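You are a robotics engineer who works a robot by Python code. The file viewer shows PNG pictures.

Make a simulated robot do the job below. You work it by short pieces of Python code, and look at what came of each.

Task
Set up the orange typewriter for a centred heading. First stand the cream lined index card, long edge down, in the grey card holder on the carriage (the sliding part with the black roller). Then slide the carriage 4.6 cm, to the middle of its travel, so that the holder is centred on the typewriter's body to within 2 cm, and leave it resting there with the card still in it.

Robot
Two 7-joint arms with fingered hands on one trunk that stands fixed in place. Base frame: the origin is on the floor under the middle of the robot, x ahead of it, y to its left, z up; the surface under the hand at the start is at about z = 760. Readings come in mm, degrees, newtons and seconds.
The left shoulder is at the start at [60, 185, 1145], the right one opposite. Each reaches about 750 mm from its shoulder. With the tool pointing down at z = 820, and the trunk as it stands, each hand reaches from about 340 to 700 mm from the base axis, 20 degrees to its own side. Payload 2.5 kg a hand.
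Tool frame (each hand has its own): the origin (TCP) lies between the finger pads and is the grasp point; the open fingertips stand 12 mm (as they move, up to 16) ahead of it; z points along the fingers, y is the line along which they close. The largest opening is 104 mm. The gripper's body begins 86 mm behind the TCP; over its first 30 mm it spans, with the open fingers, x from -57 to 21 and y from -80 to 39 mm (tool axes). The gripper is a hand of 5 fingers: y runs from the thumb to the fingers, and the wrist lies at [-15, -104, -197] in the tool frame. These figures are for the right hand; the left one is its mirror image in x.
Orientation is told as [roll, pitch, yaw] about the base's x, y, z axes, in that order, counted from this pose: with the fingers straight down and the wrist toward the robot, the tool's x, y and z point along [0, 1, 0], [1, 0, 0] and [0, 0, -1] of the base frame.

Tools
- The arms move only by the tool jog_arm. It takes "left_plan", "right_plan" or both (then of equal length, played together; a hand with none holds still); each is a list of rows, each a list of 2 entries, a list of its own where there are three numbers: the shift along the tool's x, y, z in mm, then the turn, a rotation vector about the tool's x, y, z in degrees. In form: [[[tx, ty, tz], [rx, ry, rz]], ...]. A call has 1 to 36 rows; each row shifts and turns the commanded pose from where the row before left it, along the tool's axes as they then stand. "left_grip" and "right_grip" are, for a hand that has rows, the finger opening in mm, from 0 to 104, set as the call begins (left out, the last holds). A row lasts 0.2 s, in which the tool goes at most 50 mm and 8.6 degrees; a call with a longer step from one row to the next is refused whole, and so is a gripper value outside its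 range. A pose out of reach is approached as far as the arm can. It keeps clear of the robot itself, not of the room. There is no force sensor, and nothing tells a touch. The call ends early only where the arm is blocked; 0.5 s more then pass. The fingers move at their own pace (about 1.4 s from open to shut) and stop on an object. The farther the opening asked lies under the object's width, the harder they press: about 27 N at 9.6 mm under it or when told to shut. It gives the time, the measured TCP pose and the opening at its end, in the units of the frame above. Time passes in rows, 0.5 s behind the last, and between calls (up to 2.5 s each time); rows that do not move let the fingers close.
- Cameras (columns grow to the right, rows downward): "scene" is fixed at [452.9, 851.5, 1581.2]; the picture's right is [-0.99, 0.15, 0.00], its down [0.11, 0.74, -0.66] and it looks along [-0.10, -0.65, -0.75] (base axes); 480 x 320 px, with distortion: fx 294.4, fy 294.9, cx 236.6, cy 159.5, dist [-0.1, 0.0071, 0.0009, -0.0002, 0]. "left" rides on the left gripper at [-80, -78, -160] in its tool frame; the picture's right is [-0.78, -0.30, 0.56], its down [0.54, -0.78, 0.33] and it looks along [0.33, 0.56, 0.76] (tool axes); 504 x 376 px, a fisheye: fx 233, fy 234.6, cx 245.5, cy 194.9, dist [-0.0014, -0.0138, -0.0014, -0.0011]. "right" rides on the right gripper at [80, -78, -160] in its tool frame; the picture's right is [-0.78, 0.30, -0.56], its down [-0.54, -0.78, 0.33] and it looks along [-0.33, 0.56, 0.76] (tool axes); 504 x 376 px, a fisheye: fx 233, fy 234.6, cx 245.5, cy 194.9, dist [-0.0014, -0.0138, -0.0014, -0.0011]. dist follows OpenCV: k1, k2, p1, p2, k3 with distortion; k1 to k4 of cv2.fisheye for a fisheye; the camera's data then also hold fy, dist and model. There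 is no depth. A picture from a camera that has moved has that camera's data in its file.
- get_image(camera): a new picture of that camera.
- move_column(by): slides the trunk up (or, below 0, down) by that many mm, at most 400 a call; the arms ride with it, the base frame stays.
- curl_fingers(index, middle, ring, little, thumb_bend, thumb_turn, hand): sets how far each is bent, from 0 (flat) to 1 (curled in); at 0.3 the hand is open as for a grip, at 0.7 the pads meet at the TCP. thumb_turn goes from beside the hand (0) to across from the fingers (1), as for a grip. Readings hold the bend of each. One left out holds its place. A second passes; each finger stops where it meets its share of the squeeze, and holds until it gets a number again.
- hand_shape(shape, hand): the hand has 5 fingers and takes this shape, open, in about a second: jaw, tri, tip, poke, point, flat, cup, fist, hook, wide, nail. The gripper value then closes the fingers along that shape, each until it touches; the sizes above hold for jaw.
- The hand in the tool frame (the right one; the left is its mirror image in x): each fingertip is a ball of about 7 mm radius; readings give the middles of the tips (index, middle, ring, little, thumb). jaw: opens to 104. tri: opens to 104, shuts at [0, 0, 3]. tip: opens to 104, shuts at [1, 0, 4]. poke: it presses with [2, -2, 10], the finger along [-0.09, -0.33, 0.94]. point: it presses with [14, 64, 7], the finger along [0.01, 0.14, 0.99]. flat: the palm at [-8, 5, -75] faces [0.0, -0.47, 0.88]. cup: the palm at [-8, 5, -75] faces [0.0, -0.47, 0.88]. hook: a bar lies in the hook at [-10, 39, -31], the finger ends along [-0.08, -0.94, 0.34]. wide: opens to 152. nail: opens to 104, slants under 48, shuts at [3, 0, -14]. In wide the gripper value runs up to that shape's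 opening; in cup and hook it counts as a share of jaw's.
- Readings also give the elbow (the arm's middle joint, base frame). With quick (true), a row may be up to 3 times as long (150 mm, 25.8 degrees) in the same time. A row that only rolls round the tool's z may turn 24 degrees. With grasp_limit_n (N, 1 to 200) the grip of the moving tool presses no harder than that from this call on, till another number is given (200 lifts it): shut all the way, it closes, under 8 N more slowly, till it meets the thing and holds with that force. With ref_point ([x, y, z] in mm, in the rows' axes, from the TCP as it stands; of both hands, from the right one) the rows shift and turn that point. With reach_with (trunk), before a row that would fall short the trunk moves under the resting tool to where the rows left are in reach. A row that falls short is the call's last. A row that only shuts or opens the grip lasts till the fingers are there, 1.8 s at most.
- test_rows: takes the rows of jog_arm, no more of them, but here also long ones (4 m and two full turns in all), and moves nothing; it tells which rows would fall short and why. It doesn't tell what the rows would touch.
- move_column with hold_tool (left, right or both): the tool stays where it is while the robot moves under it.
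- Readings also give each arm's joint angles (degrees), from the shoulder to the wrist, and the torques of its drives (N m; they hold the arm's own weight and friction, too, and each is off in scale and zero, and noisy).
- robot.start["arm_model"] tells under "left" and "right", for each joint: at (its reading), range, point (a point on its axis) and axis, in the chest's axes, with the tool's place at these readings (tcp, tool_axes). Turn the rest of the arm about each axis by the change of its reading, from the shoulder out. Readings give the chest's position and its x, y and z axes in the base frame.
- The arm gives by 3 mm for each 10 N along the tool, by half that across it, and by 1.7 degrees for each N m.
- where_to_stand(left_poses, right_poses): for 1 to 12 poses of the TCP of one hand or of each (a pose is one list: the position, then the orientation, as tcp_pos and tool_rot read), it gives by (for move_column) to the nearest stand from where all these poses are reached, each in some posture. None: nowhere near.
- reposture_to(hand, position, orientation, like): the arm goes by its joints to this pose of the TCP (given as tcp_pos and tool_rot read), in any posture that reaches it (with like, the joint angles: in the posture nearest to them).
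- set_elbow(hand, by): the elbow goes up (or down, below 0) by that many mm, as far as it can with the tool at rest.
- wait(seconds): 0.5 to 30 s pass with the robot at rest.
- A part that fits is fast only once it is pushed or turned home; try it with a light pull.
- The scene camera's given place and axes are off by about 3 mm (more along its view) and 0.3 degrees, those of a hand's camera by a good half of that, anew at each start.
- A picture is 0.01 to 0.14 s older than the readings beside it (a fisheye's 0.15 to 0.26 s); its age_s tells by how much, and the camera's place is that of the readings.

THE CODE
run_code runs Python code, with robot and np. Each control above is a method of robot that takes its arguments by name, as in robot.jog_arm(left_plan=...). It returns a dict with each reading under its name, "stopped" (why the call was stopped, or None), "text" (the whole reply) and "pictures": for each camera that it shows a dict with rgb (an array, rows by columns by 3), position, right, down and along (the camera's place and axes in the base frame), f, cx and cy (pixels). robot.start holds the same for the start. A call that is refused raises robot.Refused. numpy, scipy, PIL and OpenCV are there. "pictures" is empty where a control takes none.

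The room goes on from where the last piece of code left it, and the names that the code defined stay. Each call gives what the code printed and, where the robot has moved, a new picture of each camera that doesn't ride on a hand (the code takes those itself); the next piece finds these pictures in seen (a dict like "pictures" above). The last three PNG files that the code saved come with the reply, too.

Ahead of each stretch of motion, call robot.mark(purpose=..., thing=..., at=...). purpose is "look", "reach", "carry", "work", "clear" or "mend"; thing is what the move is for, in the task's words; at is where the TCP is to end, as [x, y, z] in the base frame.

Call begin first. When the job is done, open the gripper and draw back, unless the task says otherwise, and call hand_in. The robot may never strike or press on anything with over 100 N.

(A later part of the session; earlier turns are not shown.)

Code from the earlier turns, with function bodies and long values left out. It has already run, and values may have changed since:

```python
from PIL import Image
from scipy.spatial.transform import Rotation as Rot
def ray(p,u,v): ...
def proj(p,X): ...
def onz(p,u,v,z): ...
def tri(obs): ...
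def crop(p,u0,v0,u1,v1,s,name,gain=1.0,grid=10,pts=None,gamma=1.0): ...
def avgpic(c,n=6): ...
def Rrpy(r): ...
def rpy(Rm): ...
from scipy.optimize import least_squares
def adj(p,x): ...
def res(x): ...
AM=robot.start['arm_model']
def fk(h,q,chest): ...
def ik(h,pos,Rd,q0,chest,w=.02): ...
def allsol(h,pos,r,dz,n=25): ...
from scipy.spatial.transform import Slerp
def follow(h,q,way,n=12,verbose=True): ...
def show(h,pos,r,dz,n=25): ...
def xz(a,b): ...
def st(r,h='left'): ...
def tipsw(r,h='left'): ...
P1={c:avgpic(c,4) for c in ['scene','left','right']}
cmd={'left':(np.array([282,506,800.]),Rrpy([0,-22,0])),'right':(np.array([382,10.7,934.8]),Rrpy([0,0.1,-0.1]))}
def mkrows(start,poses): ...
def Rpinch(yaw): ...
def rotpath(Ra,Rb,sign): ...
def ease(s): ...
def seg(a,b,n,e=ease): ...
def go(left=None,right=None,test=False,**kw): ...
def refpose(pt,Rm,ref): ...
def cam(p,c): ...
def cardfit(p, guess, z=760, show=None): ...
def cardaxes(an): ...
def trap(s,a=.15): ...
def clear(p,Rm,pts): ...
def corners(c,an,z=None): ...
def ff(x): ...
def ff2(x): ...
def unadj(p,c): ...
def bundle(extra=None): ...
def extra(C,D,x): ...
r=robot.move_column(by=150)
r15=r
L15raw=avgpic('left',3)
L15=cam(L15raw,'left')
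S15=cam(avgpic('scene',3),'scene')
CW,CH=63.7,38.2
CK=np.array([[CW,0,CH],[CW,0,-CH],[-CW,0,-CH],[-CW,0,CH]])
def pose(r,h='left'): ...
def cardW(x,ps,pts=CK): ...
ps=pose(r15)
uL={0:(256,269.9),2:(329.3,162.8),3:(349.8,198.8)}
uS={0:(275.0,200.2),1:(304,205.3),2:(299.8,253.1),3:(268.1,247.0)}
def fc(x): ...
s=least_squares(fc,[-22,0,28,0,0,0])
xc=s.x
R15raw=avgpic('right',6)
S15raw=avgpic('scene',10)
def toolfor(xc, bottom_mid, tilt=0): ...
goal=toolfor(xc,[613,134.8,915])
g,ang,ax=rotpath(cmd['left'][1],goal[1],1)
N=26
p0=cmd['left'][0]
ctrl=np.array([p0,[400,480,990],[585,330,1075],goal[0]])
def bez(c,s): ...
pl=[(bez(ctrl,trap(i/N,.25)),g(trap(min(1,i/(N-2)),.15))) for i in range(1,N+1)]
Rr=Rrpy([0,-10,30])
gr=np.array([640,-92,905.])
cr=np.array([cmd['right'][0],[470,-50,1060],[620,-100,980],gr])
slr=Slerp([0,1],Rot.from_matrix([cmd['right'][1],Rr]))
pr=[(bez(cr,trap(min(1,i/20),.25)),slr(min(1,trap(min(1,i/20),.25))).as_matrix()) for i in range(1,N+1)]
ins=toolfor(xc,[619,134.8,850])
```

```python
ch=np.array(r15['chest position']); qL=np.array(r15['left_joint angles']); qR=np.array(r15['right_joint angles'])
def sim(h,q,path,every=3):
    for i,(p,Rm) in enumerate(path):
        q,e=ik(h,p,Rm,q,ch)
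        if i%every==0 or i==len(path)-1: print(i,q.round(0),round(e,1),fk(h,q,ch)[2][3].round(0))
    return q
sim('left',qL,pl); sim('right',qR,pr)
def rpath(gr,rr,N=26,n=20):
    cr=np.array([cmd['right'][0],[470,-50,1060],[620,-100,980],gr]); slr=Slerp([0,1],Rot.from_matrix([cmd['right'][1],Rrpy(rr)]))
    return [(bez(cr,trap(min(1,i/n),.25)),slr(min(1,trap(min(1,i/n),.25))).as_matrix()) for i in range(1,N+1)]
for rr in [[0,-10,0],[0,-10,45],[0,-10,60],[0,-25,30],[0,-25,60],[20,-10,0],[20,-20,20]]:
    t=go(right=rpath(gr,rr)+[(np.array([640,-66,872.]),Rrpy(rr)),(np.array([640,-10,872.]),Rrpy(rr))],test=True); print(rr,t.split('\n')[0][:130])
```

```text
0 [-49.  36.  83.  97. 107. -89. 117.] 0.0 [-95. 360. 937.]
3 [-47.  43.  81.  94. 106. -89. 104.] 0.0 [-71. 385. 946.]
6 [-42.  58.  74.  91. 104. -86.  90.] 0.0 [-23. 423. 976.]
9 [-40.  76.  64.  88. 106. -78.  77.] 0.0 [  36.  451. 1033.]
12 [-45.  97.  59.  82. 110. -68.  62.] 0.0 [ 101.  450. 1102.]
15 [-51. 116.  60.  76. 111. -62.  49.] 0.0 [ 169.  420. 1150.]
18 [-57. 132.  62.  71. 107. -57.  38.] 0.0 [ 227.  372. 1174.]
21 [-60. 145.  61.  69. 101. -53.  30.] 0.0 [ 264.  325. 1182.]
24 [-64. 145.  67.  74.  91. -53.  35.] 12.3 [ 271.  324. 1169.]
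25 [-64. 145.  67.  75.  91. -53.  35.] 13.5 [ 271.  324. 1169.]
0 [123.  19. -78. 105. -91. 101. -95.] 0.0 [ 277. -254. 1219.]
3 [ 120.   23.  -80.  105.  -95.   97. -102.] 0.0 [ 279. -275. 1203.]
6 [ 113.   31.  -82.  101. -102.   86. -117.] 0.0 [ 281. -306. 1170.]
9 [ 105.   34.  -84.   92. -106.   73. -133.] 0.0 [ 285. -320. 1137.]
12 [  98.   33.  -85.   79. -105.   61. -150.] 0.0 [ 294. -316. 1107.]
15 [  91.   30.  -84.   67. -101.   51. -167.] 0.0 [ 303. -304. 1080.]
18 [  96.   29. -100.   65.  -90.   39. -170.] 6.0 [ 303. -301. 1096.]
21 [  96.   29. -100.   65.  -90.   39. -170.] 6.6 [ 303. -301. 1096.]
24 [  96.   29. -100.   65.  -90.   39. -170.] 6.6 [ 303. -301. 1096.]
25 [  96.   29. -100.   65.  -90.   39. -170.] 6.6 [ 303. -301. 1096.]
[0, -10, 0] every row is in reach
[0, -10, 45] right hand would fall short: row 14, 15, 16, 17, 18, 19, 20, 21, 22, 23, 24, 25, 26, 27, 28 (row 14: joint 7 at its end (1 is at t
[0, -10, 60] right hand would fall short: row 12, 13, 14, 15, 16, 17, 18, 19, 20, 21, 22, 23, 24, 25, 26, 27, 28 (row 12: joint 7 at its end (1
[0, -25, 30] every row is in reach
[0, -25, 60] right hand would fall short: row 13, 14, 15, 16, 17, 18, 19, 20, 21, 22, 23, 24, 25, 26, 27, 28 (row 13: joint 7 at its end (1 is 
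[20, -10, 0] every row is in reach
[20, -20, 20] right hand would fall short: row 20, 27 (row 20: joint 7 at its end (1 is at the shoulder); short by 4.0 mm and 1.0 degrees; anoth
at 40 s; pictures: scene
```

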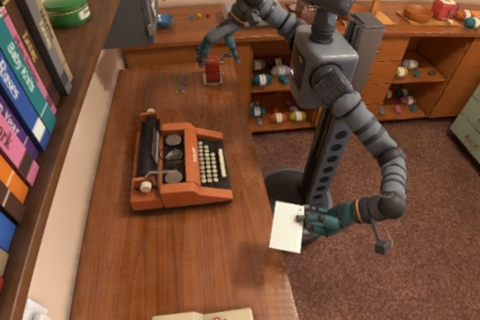

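```python
for seed in [[62,-5,0,55,0,-92,5],[65,15,-35,55,30,-88,15],[80,25,-70,55,60,-78,25],[62,-15,25,55,-20,-92,-5]]:
    q2,e=ik('left',goal[0],goal[1],np.array(seed,float),ch); print('goal',q2.round(0),round(e,1))
    for s in np.linspace(0,1,9):
        p,Rm,J=fk('left',qL+(q2-qL)*s,ch); print('  ',p.round(0),'cardmin',int(cardW(xc,(p,Rm))[:,2].min()),'elb',J[3].round(0),'wr',J[5].round(0),'cam',(p+Rm@[-80,-78,-160]).round(0))
```

```text
goal [ 69.  -0.   0.  69.   4. -99.  -5.] 0.0
   [231. 500. 914.] cardmin 903 elb [-98. 356. 936.] wr [  41.  554. 1018.] cam [109. 630. 992.]
   [257. 485. 845.] cardmin 844 elb [-62. 339. 888.] wr [ 70. 549. 949.] cam [147. 619. 934.]
   [306. 444. 788.] cardmin 782 elb [-11. 320. 850.] wr [128. 531. 892.] cam [218. 586. 889.]
   [369. 384. 754.] cardmin 738 elb [ 51. 300. 829.] wr [209. 498. 861.] cam [309. 528. 871.]
   [435. 316. 748.] cardmin 718 elb [118. 278. 827.] wr [301. 453. 863.] cam [403. 449. 888.]
   [495. 251. 769.] cardmin 720 elb [184. 256. 844.] wr [390. 396. 902.] cam [480. 353. 935.]
   [545. 200. 814.] cardmin 748 elb [243. 232. 881.] wr [460. 331. 974.] cam [ 524.  252. 1001.]
   [586. 169. 883.] cardmin 809 elb [289. 208. 933.] wr [ 500.  259. 1069.] cam [ 535.  160. 1072.]
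   [613. 156. 980.] cardmin 914 elb [319. 184. 996.] wr [ 504.  184. 1173.] cam [ 520.   87. 1136.]
goal [ 74.  18. -29.  69.  34. -92.  14.] 0.0
   [231. 500. 914.] cardmin 903 elb [-98. 356. 936.] wr [  41.  554. 1018.] cam [109. 630. 992.]
   [277. 468. 853.] cardmin 849 elb [-56. 347. 891.] wr [ 91. 548. 949.] cam [172. 613. 932.]
   [338. 414. 813.] cardmin 808 elb [ -1. 337. 859.] wr [166. 526. 902.] cam [261. 572. 897.]
   [404. 346. 797.] cardmin 785 elb [ 62. 326. 843.] wr [255. 488. 885.] cam [358. 507. 897.]
   [462. 275. 803.] cardmin 778 elb [127. 313. 846.] wr [344. 437. 901.] cam [444. 422. 930.]
   [509. 213. 825.] cardmin 779 elb [190. 300. 867.] wr [420. 377. 947.] cam [504. 325. 984.]
   [548. 169. 860.] cardmin 794 elb [245. 286. 905.] wr [ 474.  312. 1015.] cam [ 531.  229. 1045.]
   [583. 151. 909.] cardmin 834 elb [287. 272. 957.] wr [ 501.  246. 1094.] cam [ 532.  145. 1097.]
   [613. 156. 980.] cardmin 914 elb [ 314.  258. 1019.] wr [ 504.  184. 1173.] cam [ 520.   87. 1136.]
goal [ 88.  31. -64.  69.  61. -78.  27.] 0.0
   [231. 500. 914.] cardmin 903 elb [-98. 356. 936.] wr [  41.  554. 1018.] cam [109. 630. 992.]
   [300. 451. 861.] cardmin 853 elb [-46. 353. 890.] wr [114. 544. 945.] cam [199. 604. 927.]
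   [376. 378. 838.] cardmin 833 elb [ 17. 348. 862.] wr [209. 511. 905.] cam [308. 549. 903.]
   [443. 293. 841.] cardmin 827 elb [ 86. 341. 855.] wr [307. 460. 903.] cam [411. 468. 921.]
   [491. 211. 859.] cardmin 837 elb [153. 334. 869.] wr [392. 397. 935.] cam [488. 371. 971.]
   [524. 147. 881.] cardmin 836 elb [213. 326. 902.] wr [453. 330. 989.] cam [ 528.  270. 1033.]
   [550. 113. 902.] cardmin 836 elb [259. 319. 951.] wr [ 489.  267. 1052.] cam [ 537.  179. 1085.]
   [579. 116. 929.] cardmin 855 elb [ 289.  312. 1011.] wr [ 503.  217. 1114.] cam [ 528.  114. 1118.]
   [613. 156. 980.] cardmin 914 elb [ 301.  306. 1076.] wr [ 504.  184. 1173.] cam [ 520.   87. 1136.]
goal [ 71. -13.  20.  69. -17. -98. -19.] 0.0
   [231. 500. 914.] cardmin 903 elb [-98. 356. 936.] wr [  41.  554. 1018.] cam [109. 630. 992.]
   [246. 498. 842.] cardmin 840 elb [-64. 333. 884.] wr [ 56. 549. 949.] cam [130. 623. 937.]
   [288. 467. 775.] cardmin 764 elb [-13. 308. 844.] wr [104. 531. 886.] cam [189. 594. 886.]
   [350. 411. 730.] cardmin 709 elb [ 51. 281. 821.] wr [181. 500. 846.] cam [278. 539. 858.]
   [422. 341. 716.] cardmin 682 elb [122. 253. 820.] wr [276. 456. 840.] cam [378. 461. 863.]
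   [490. 271. 737.] cardmin 686 elb [190. 223. 840.] wr [372. 400. 875.] cam [466. 364. 906.]
   [548. 213. 788.] cardmin 721 elb [249. 193. 881.] wr [451. 334. 950.] cam [522. 260. 976.]
   [590. 175. 869.] cardmin 794 elb [293. 162. 939.] wr [ 499.  261. 1054.] cam [ 538.  163. 1057.]
   [613. 156. 980.] cardmin 914 elb [ 316.  132. 1007.] wr [ 504.  184. 1173.] cam [ 520.   87. 1136.]
at 40 s; pictures: none, as the robot has not moved
```

```python
def lpath(c1,c2,N=30,t0=0,t1=None,goalp=None):
    t1=t1 or N-1
    ctrl=np.array([cmd['left'][0],c1,c2,goal[0]])
    return [(bez(ctrl,trap(i/N,.25)),g(trap(np.clip((i-t0)/(t1-t0),0,1),.12))) for i in range(1,N+1)]
def simq(h,q,path):
    Q=[];E=0
    for p,Rm in path:
        q,e=ik(h,p,Rm,q,ch); Q.append(q); E=max(E,e)
    return np.array(Q),E
for c1,c2,t0,t1 in [([400,380,915],[560,200,1000],0,29),([400,380,915],[560,200,1000],5,29),([450,400,900],[560,200,1000],5,29),([380,330,915],[500,150,1000],5,29),([480,420,915],[600,250,1010],6,30),([400,380,915],[560,200,1000],0,24)]:
    pth=lpath(c1,c2,30,t0,t1); Q,E=simq('left',qL,pth+[ins])
    t=go(left=pth+[ins],test=True).split('\n')[0][:140]
    print(c1,c2,t0,t1,'err',round(E,1),'max j2',Q[:,1].max().round(),'j4',Q[:,3].max().round(),'j6',Q[:,5].min().round(),'end',Q[-2].round(0),t)
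```

```text
[400, 380, 915] [560, 200, 1000] 0 29 err 24.0 max j2 145.0 j4 110.0 j6 -88.0 end [-64. 145.  67.  75.  91. -53.  35.] left hand would fall short: row 29, 30, 31 (row 29: joint 1, 2 at its end (1 is at the shoulder); short by 3.0 mm and 1.0 degrees; another p
[400, 380, 915] [560, 200, 1000] 5 29 err 24.0 max j2 145.0 j4 115.0 j6 -88.0 end [-64. 145.  67.  75.  91. -53.  35.] every row is in reach
[450, 400, 900] [560, 200, 1000] 5 29 err 24.0 max j2 145.0 j4 109.0 j6 -88.0 end [-64. 145.  67.  75.  91. -53.  35.] every row is in reach
[380, 330, 915] [500, 150, 1000] 5 29 err 24.0 max j2 145.0 j4 125.0 j6 -88.0 end [-64. 145.  67.  75.  91. -53.  35.] every row is in reach
[480, 420, 915] [600, 250, 1010] 6 30 err 24.0 max j2 145.0 j4 107.0 j6 -88.0 end [-64. 145.  67.  75.  91. -53.  35.] every row is in reach
[400, 380, 915] [560, 200, 1000] 0 24 err 24.0 max j2 145.0 j4 108.0 j6 -89.0 end [-64. 145.  67.  75.  91. -53.  35.] left hand would fall short: row 29, 30, 31 (row 29: joint 1, 2 at its end (1 is at the shoulder); short by 4.0 mm and 0.0 degrees; another p
at 40 s; pictures: scene
```

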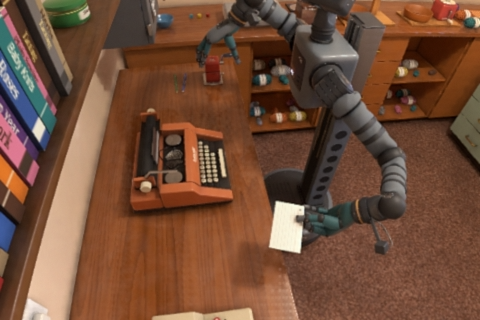

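```python
for c1,c2,t0,t1 in [([400,380,915],[560,200,1000],5,29),([380,330,915],[500,150,1000],5,29),([480,420,915],[600,250,1010],6,30),([450,330,900],[520,150,1000],6,30)]:
    pth=lpath(c1,c2,30,t0,t1)
    print(go(left=pth+[ins,(ins[0]+[0,-120,0],ins[1]),(ins[0]+[-60,-120,100],ins[1])],test=True).split('\n')[0][:150])
for j1 in [-30,-15,0,10]:
    lo,hi=np.array(AM['left']['range']).T
    def f_(x):
        p,Rm,_=fk('left',np.r_[j1,x],ch); return np.r_[p-cmd['left'][0],5*np.degrees(Rot.from_matrix(Rm@cmd['left'][1].T).as_rotvec())]
    q=np.r_[j1,least_squares(f_,qL[1:]).x]; print('start',q.round(0),fk('left',q,ch)[2][3].round(0))
    for c1,c2,t0,t1 in [([400,380,915],[560,200,1000],5,29),([400,480,990],[585,330,1075],0,26)]:
        Q,E=simq('left',q,lpath(c1,c2,30,t0,t1)+[ins]); print('    err',round(E,1),'max j2',Q[:,1].max().round(),'j4',Q[:,3].max().round(),'j6',Q[:,5].min().round(),'end',Q[-2].round(0))
```

```text
every row is in reach
every row is in reach
every row is in reach
every row is in reach
start [ -30.   34.   87.   97.   94. -105.  121.] [-45. 353. 890.]
    err 0.0 max j2 64.0 j4 115.0 j6 -105.0 end [ 81.  26. -49.  69.  50. -85.  22.]
    err 24.0 max j2 145.0 j4 97.0 j6 -105.0 end [-64. 145.  67.  75.  91. -53.  35.]
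start [ -15.   34.   90.   97.   83. -118.  120.] [  4. 352. 869.]
    err 0.0 max j2 53.0 j4 115.0 j6 -113.0 end [ 79.  25. -45.  69.  47. -86.  21.]
    err 24.0 max j2 145.0 j4 97.0 j6 -113.0 end [-64. 145.  67.  75.  91. -53.  35.]
start [   0.   34.   93.   97.   70. -131.  117.] [ 58. 354. 863.]
    err 0.0 max j2 53.0 j4 115.0 j6 -113.0 end [ 79.  25. -45.  69.  47. -86.  21.]
    err 24.0 max j2 145.0 j4 97.0 j6 -113.0 end [-64. 145.  67.  75.  91. -53.  35.]
start [  10.   35.   95.   97.   59. -138.  111.] [ 94. 356. 867.]
    err 0.0 max j2 53.0 j4 115.0 j6 -113.0 end [ 79.  25. -45.  69.  47. -86.  21.]
    err 24.0 max j2 145.0 j4 97.0 j6 -113.0 end [-64. 145.  67.  75.  91. -53.  35.]
at 40 s; pictures: scene
```

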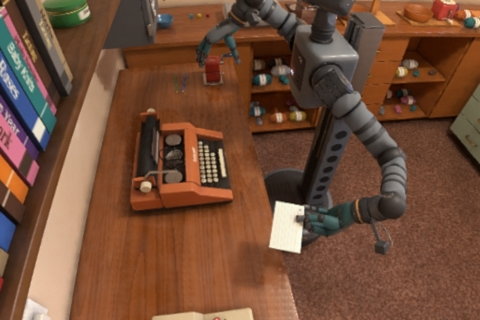

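```python
boxes=[([372,22,760],[485,333,825]),([485,22,760],[606,333,866]),([606,-50,760],[690,333,897]),([538,286,900],[650,303,918])]
def dbox(W): return min(np.linalg.norm(np.maximum(np.maximum(np.array(lo)-W,W-np.array(hi)),0),axis=1).min() for lo,hi in boxes)
grid=np.array([[x,0,z] for x in np.linspace(-CW,CW,9) for z in np.linspace(-CH,CH,5)])
handL=np.array([[x,y,z] for x in [-24,58] for y,z in [(10,12),(45,-50),(-40,-50),(40,-90),(-80,-116),(-104,-197)]]+[[-80,-78,-160]])
Rr=Rrpy([0,-12,10]); gr=np.array([640,-100,905.])
pr=rpath(gr,[0,-12,10],30,20)
for c1,c2,t0,t1 in [([390,350,925],[520,150,1040],6,30),([390,350,925],[520,150,1040],3,27),([420,330,920],[540,160,1050],6,30),([420,330,920],[540,160,1050],3,27)]:
    pth=lpath(c1,c2,30,t0,t1)
    print([int(dbox(cardW(xc,ps_,grid))) for ps_ in pth[::2]],'hand',int(min(dbox(p+handL@Rm.T) for p,Rm in pth)))
    print(' hand-hand',int(min(np.linalg.norm((a[0]+handL@a[1].T)[:,None]-(b[0]+(handL*[-1,1,1])@b[1].T)[None],axis=2).min() for a,b in zip(pth+[ins],pr+pr[-1:]))), max(np.linalg.norm(x[1]) for x in mkrows(cmd['left'],pth)))
    print(' ',go(left=pth+[ins,(ins[0]+[0,-120,0],ins[1])],test=True).split('\n')[0][:150])
    print(' ',go(left=pth+[ins],right=pr+pr[-1:],test=True).split('\n')[0][:150])
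print(simq('right',qR,pr+[(np.array([640,-66,872.]),Rr),(np.array([640,-10,872.]),Rr)])[0][-3:].round(0))
print('cams',ins[0]+ins[1]@[-80,-78,-160],gr+Rr@[80,-78,-160])
```

```text
[170, 158, 137, 115, 108, 92, 66, 78, 67, 63, 60, 55, 34, 19, 17] hand 62
 hand-hand 129 8.100484914570757
  every row is in reach
  every row is in reach
[170, 158, 134, 105, 91, 84, 73, 71, 57, 53, 56, 52, 31, 22, 18] hand 67
 hand-hand 129 8.100484914570757
  every row is in reach
  every row is in reach
[169, 155, 132, 110, 102, 80, 59, 72, 68, 66, 63, 52, 33, 19, 17] hand 59
 hand-hand 129 8.100484914570757
  every row is in reach
  every row is in reach
[169, 155, 129, 99, 88, 70, 67, 61, 54, 57, 59, 48, 31, 23, 18] hand 62
 hand-hand 129 8.100484914570757
  every row is in reach
  every row is in reach
[[  92.   30.  -93.   73. -121.   50. -134.]
 [  88.   24.  -94.   71. -127.   49. -128.]
 [  88.   15.  -94.   65. -129.   51. -124.]]
cams [ 525.87675684   86.63772158 1071.10315493] [ 518.211246    -40.24051433 1045.28650423]
at 40 s; pictures: scene
```

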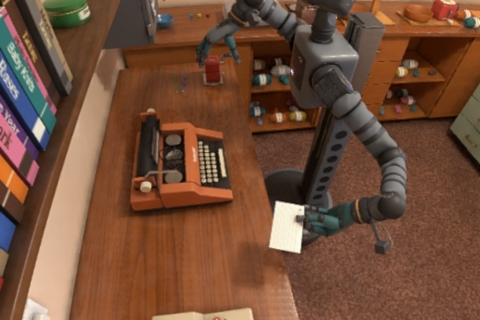

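```python
rr=[0,-15,20]; Rr=Rrpy(rr); gr=np.array([640,-92,905.])
pr=rpath(gr,rr,30,22); pth=lpath([390,350,925],[520,150,1040],30,5,29)
t=go(left=pth+[ins],right=pr+[(np.array([640,-66,872.]),Rr)],test=True); print(t)
if t.startswith('every'):
    robot.mark(purpose='carry',thing='index card (to the card holder)',at=[float(x) for x in ins[0]])
    r=go(left=pth,right=pr,right_grip=6); st(r,'both'); r16=r; print(cmd['left'][0],rpy(cmd['left'][1]))
    P16={c:avgpic(c,5) for c in ['scene','left','right']}
    crop(P16['left'],0,0,504,376,3,'a.png',1.2,gamma=.8,grid=50,pts=proj(cam(P16['left'],'left'),cardW(xc,pose(r))))
    crop(P16['right'],0,0,504,376,3,'b.png',1.5,gamma=.8,grid=50,pts=proj(cam(P16['right'],'right'),cardW(xc,pose(r))))
    crop(P16['scene'],110,60,250,210,7,'c.png',1.2,gamma=.8,grid=10)
```

```text
every row is in reach
left fingertips at the last pose, as now bent (base frame): [[622.0, 149.0, 910.0], [624.0, 166.0, 911.0], [623.0, 182.0, 913.0], [625.0, 198.0, 926.0], [612.0, 156.0, 910.0]]
right fingertips at the last pose, as now bent (base frame): [[690.0, -41.0, 885.0], [697.0, -56.0, 885.0], [702.0, -73.0, 888.0], [701.0, -89.0, 906.0], [586.0, -86.0, 856.0]]
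t 47.9 stopped None
left [613.7, 153.0, 979.6] [0.1, -2.2, -7.1] w 0.3 
 q [82.7, 28.7, -53.6, 71.8, 53.5, -83.3, 25.5] 
 tau [11.08, 0.84, 4.08, 1.81, -0.45, 0.65, 0.04] 
 tips [[-6.0, 4.9, 4.3], [9.9, 3.9, 2.4], [27.8, 2.0, 0.4], [42.4, 2.3, -12.5], [0.8, -7.3, 3.5]] elb [300.3, 300.2, 1055.8]
right [639.9, -90.8, 906.7] [0.0, -14.8, 20.0] w 6.9 
 q [90.6, 33.2, -91.8, 76.2, -116.4, 42.3, -144.6] 
 tau [12.04, 0.71, 4.22, -0.28, -0.23, -0.73, -0.01] 
 tips [[6.6, 10.1, 4.2], [-11.2, 9.8, 3.5], [-26.3, 10.9, 0.6], [-42.4, 13.2, -12.1], [0.2, -11.4, 2.8]] elb [299.0, -314.4, 1079.6]
chest [5.1, -0.6, 1077.0]
[613.31118179 156.24346963 979.54949616] [ 0.24068174 -2.19791567 -7.13458767]
at 48 s; pictures: scene, a.png, b.png, c.png
```

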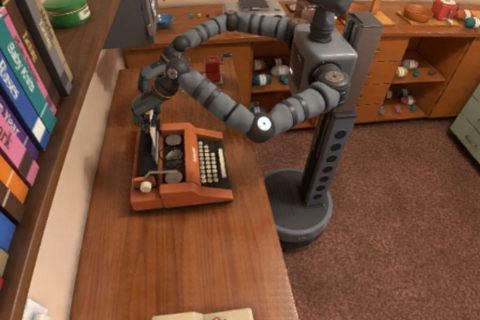

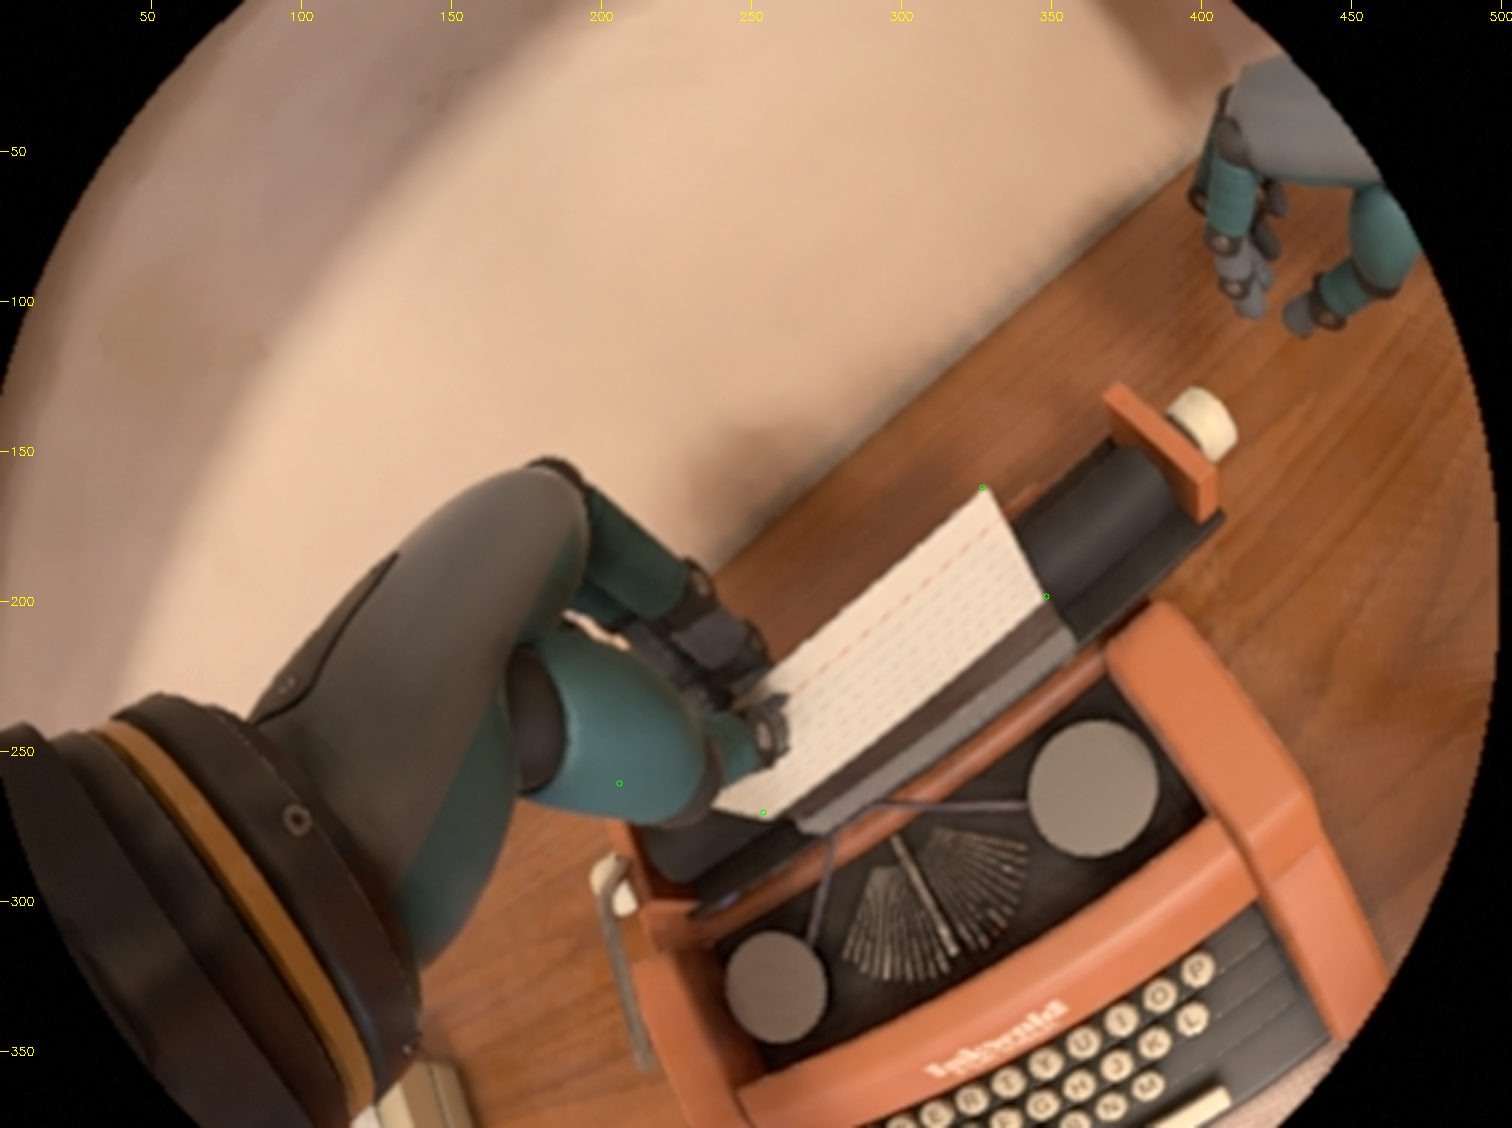

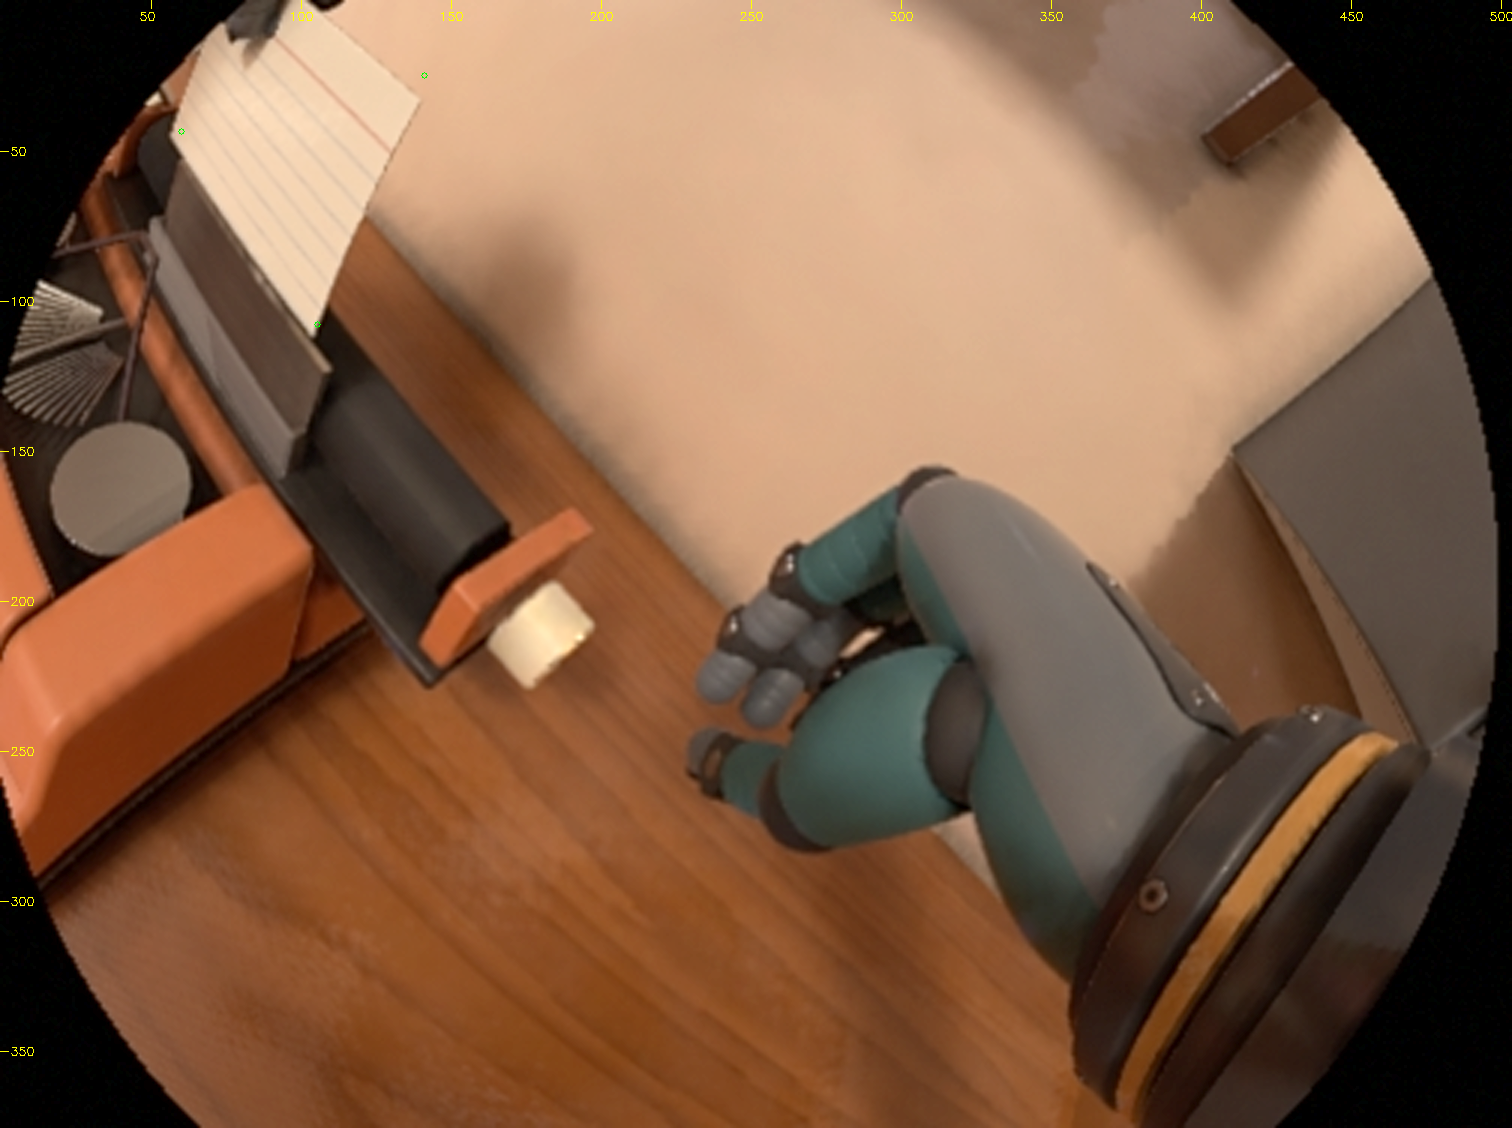

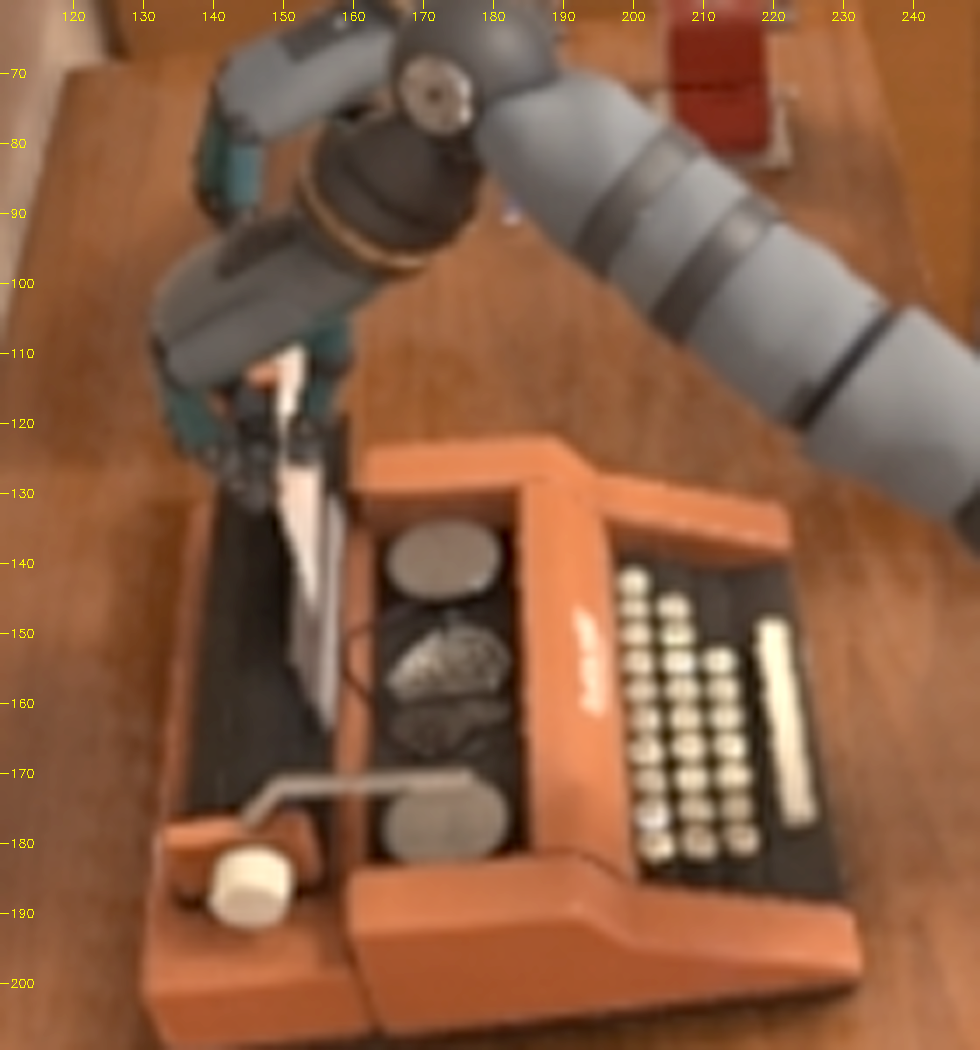

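```python
crop(P16['left'],230,150,375,290,9,'a.png',1.7,gamma=.75,grid=10)
crop(P16['right'],35,15,150,175,8,'b.png',1.9,gamma=.75,grid=10)
crop(P16['right'],78,100,125,170,18,'c.png',2.6,gamma=.75,grid=5)
```

```text
at 48 s; pictures: a.png, b.png, c.png
```

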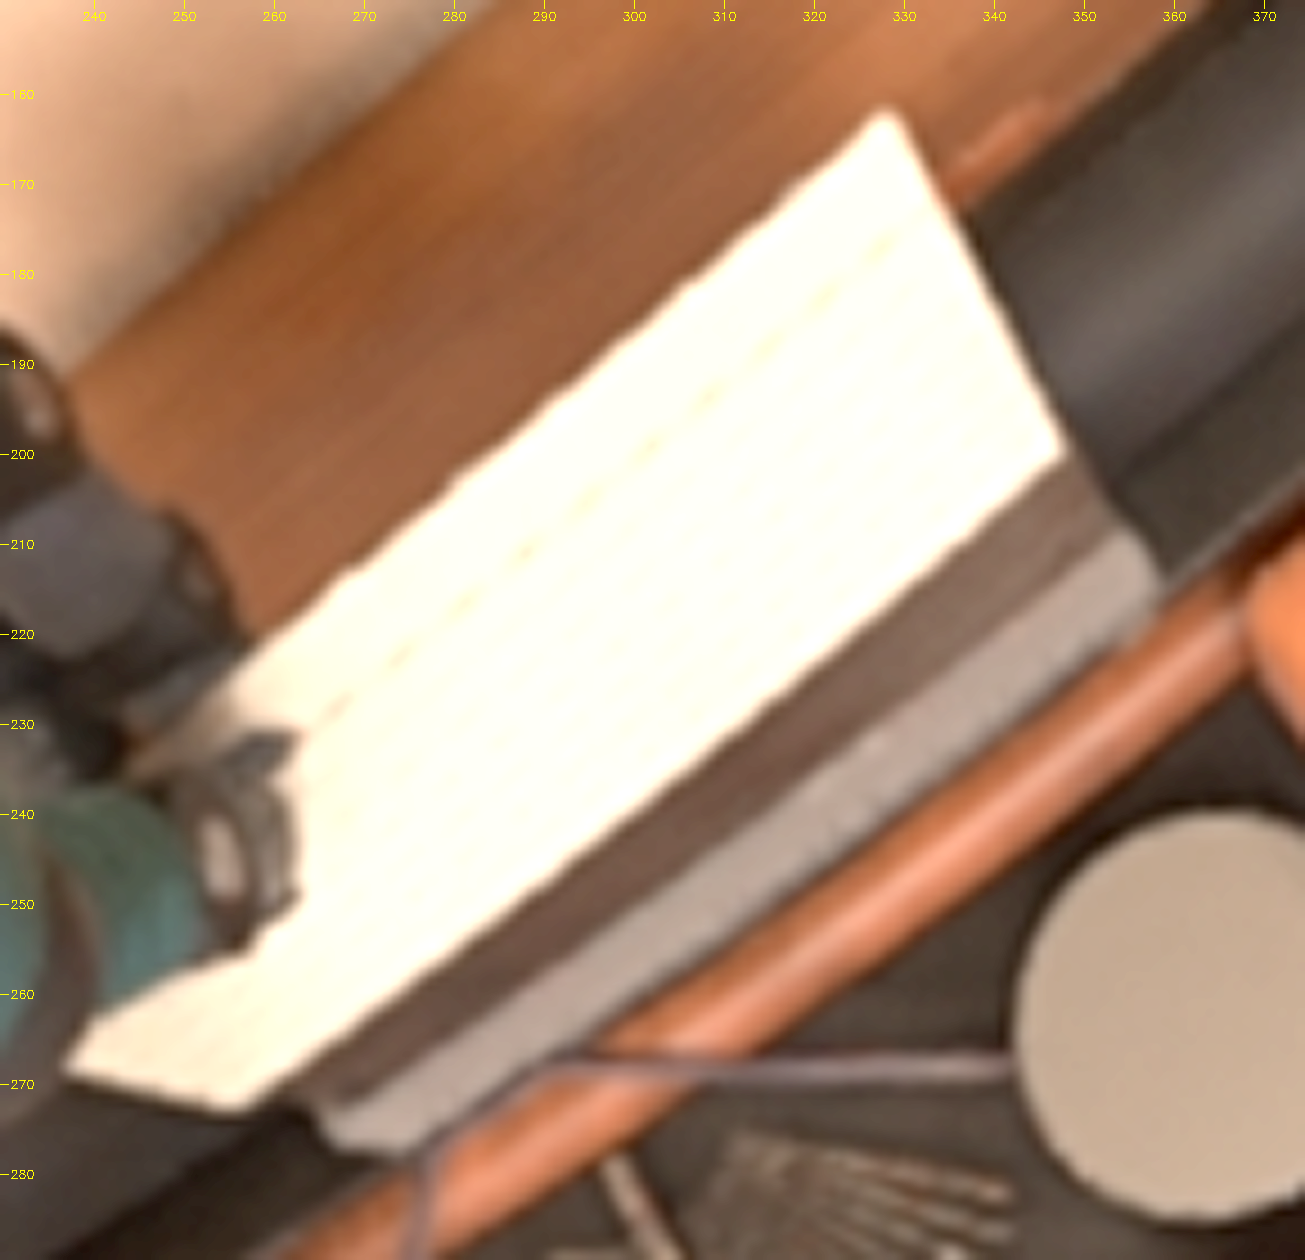

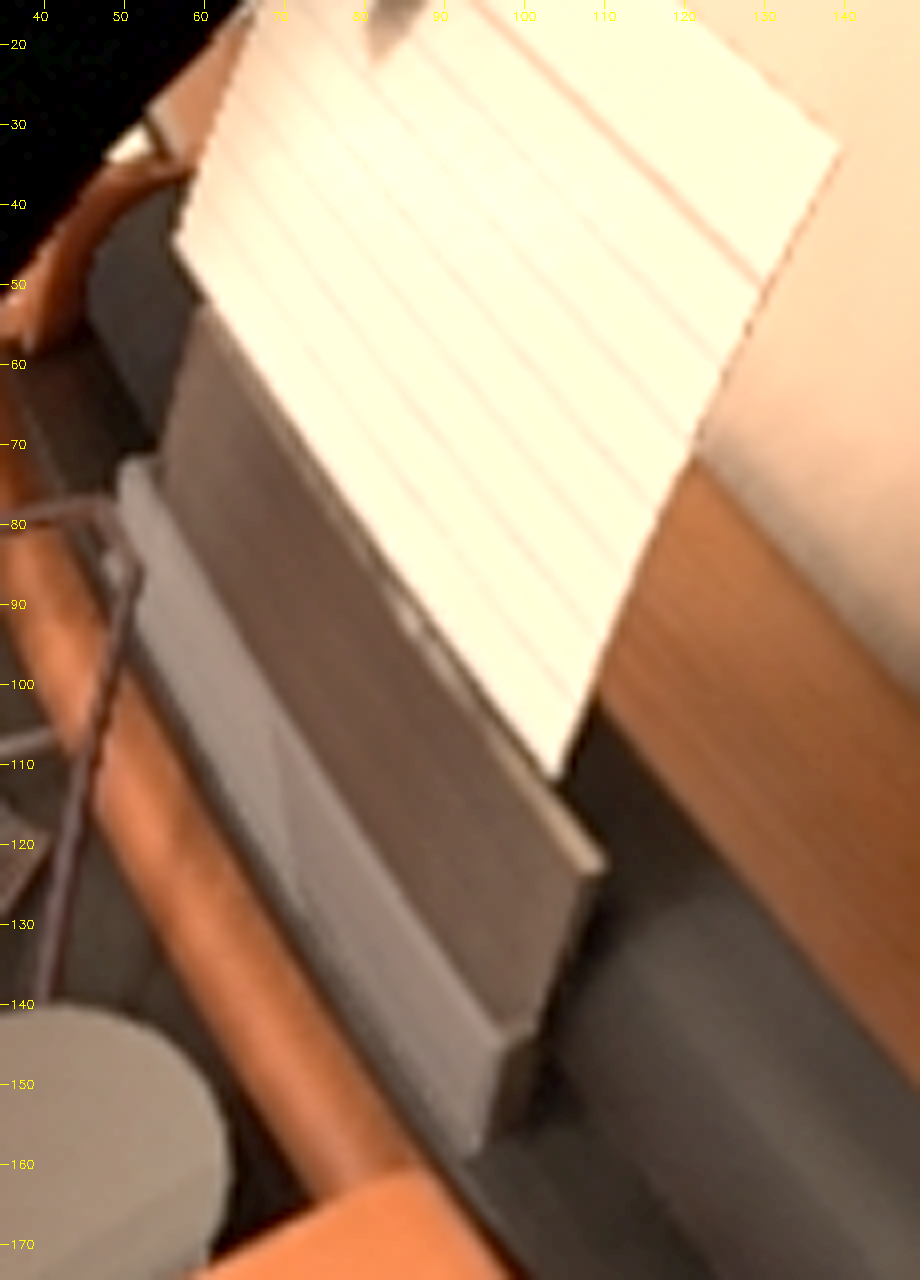

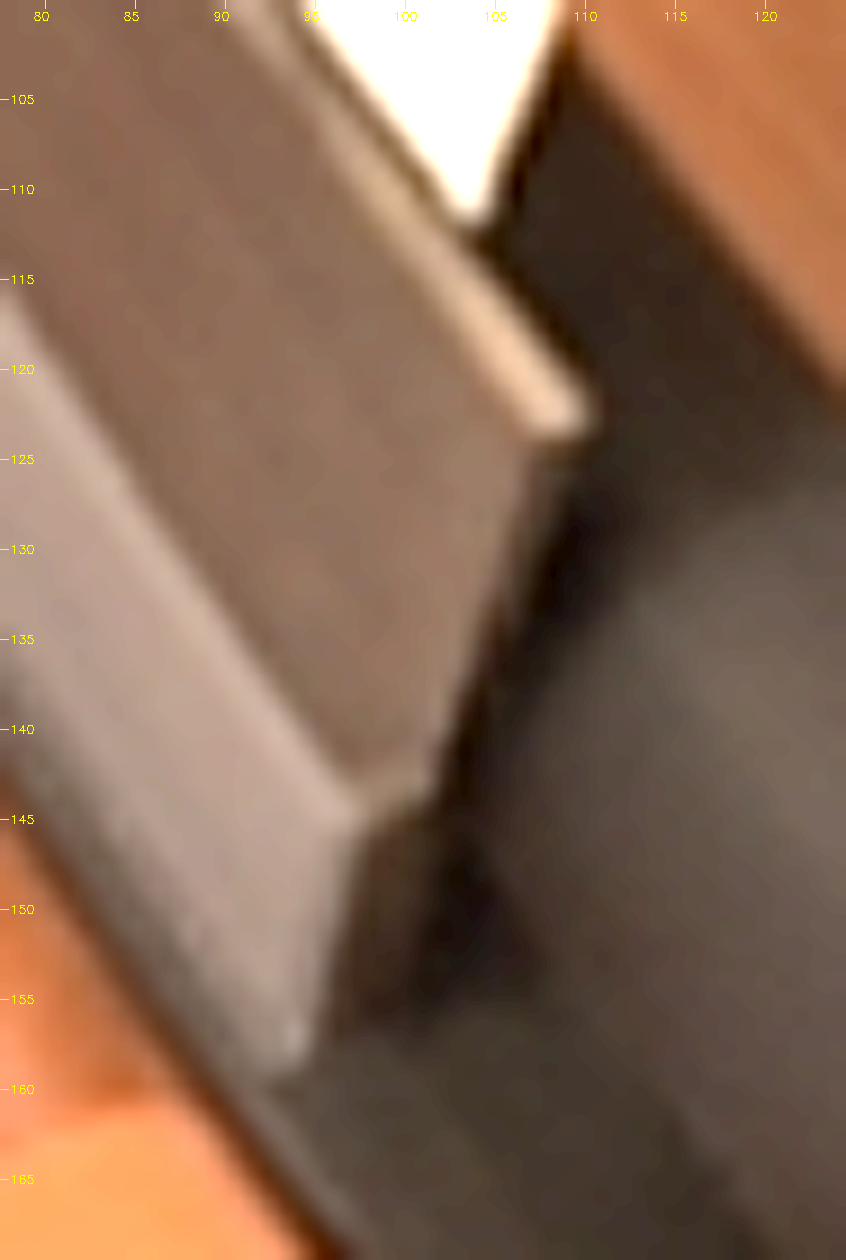

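```python
def multi(items,name):
    ims=[]
    for it in items:
        crop(*it[:6],'tmp.png',**it[6]); ims.append(np.array(Image.open('tmp.png')))
    H=max(i.shape[0] for i in ims)
    Image.fromarray(np.hstack([np.pad(i,((0,H-i.shape[0]),(0,6),(0,0))) for i in ims])).save(name)
    import os; os.remove('tmp.png')
multi([(P16['left'],248,255,284,290,20,dict(gain=2.2,gamma=.8,grid=5)),(P16['left'],335,190,370,225,20,dict(gain=2.2,gamma=.8,grid=5))],'a.png')
multi([(P16['right'],40,38,75,92,18,dict(gain=2.4,gamma=.8,grid=5)),(P16['left'],355,115,420,180,12,dict(gain=1.2,gamma=.9,grid=10))],'b.png')
multi([(P16['right'],130,160,205,235,9,dict(gain=1.2,gamma=.9,grid=10)),(P16['right'],10,130,75,195,10,dict(gain=1.4,gamma=.9,grid=10))],'c.png')
```

```text
at 48 s; pictures: a.png, b.png, c.png
```

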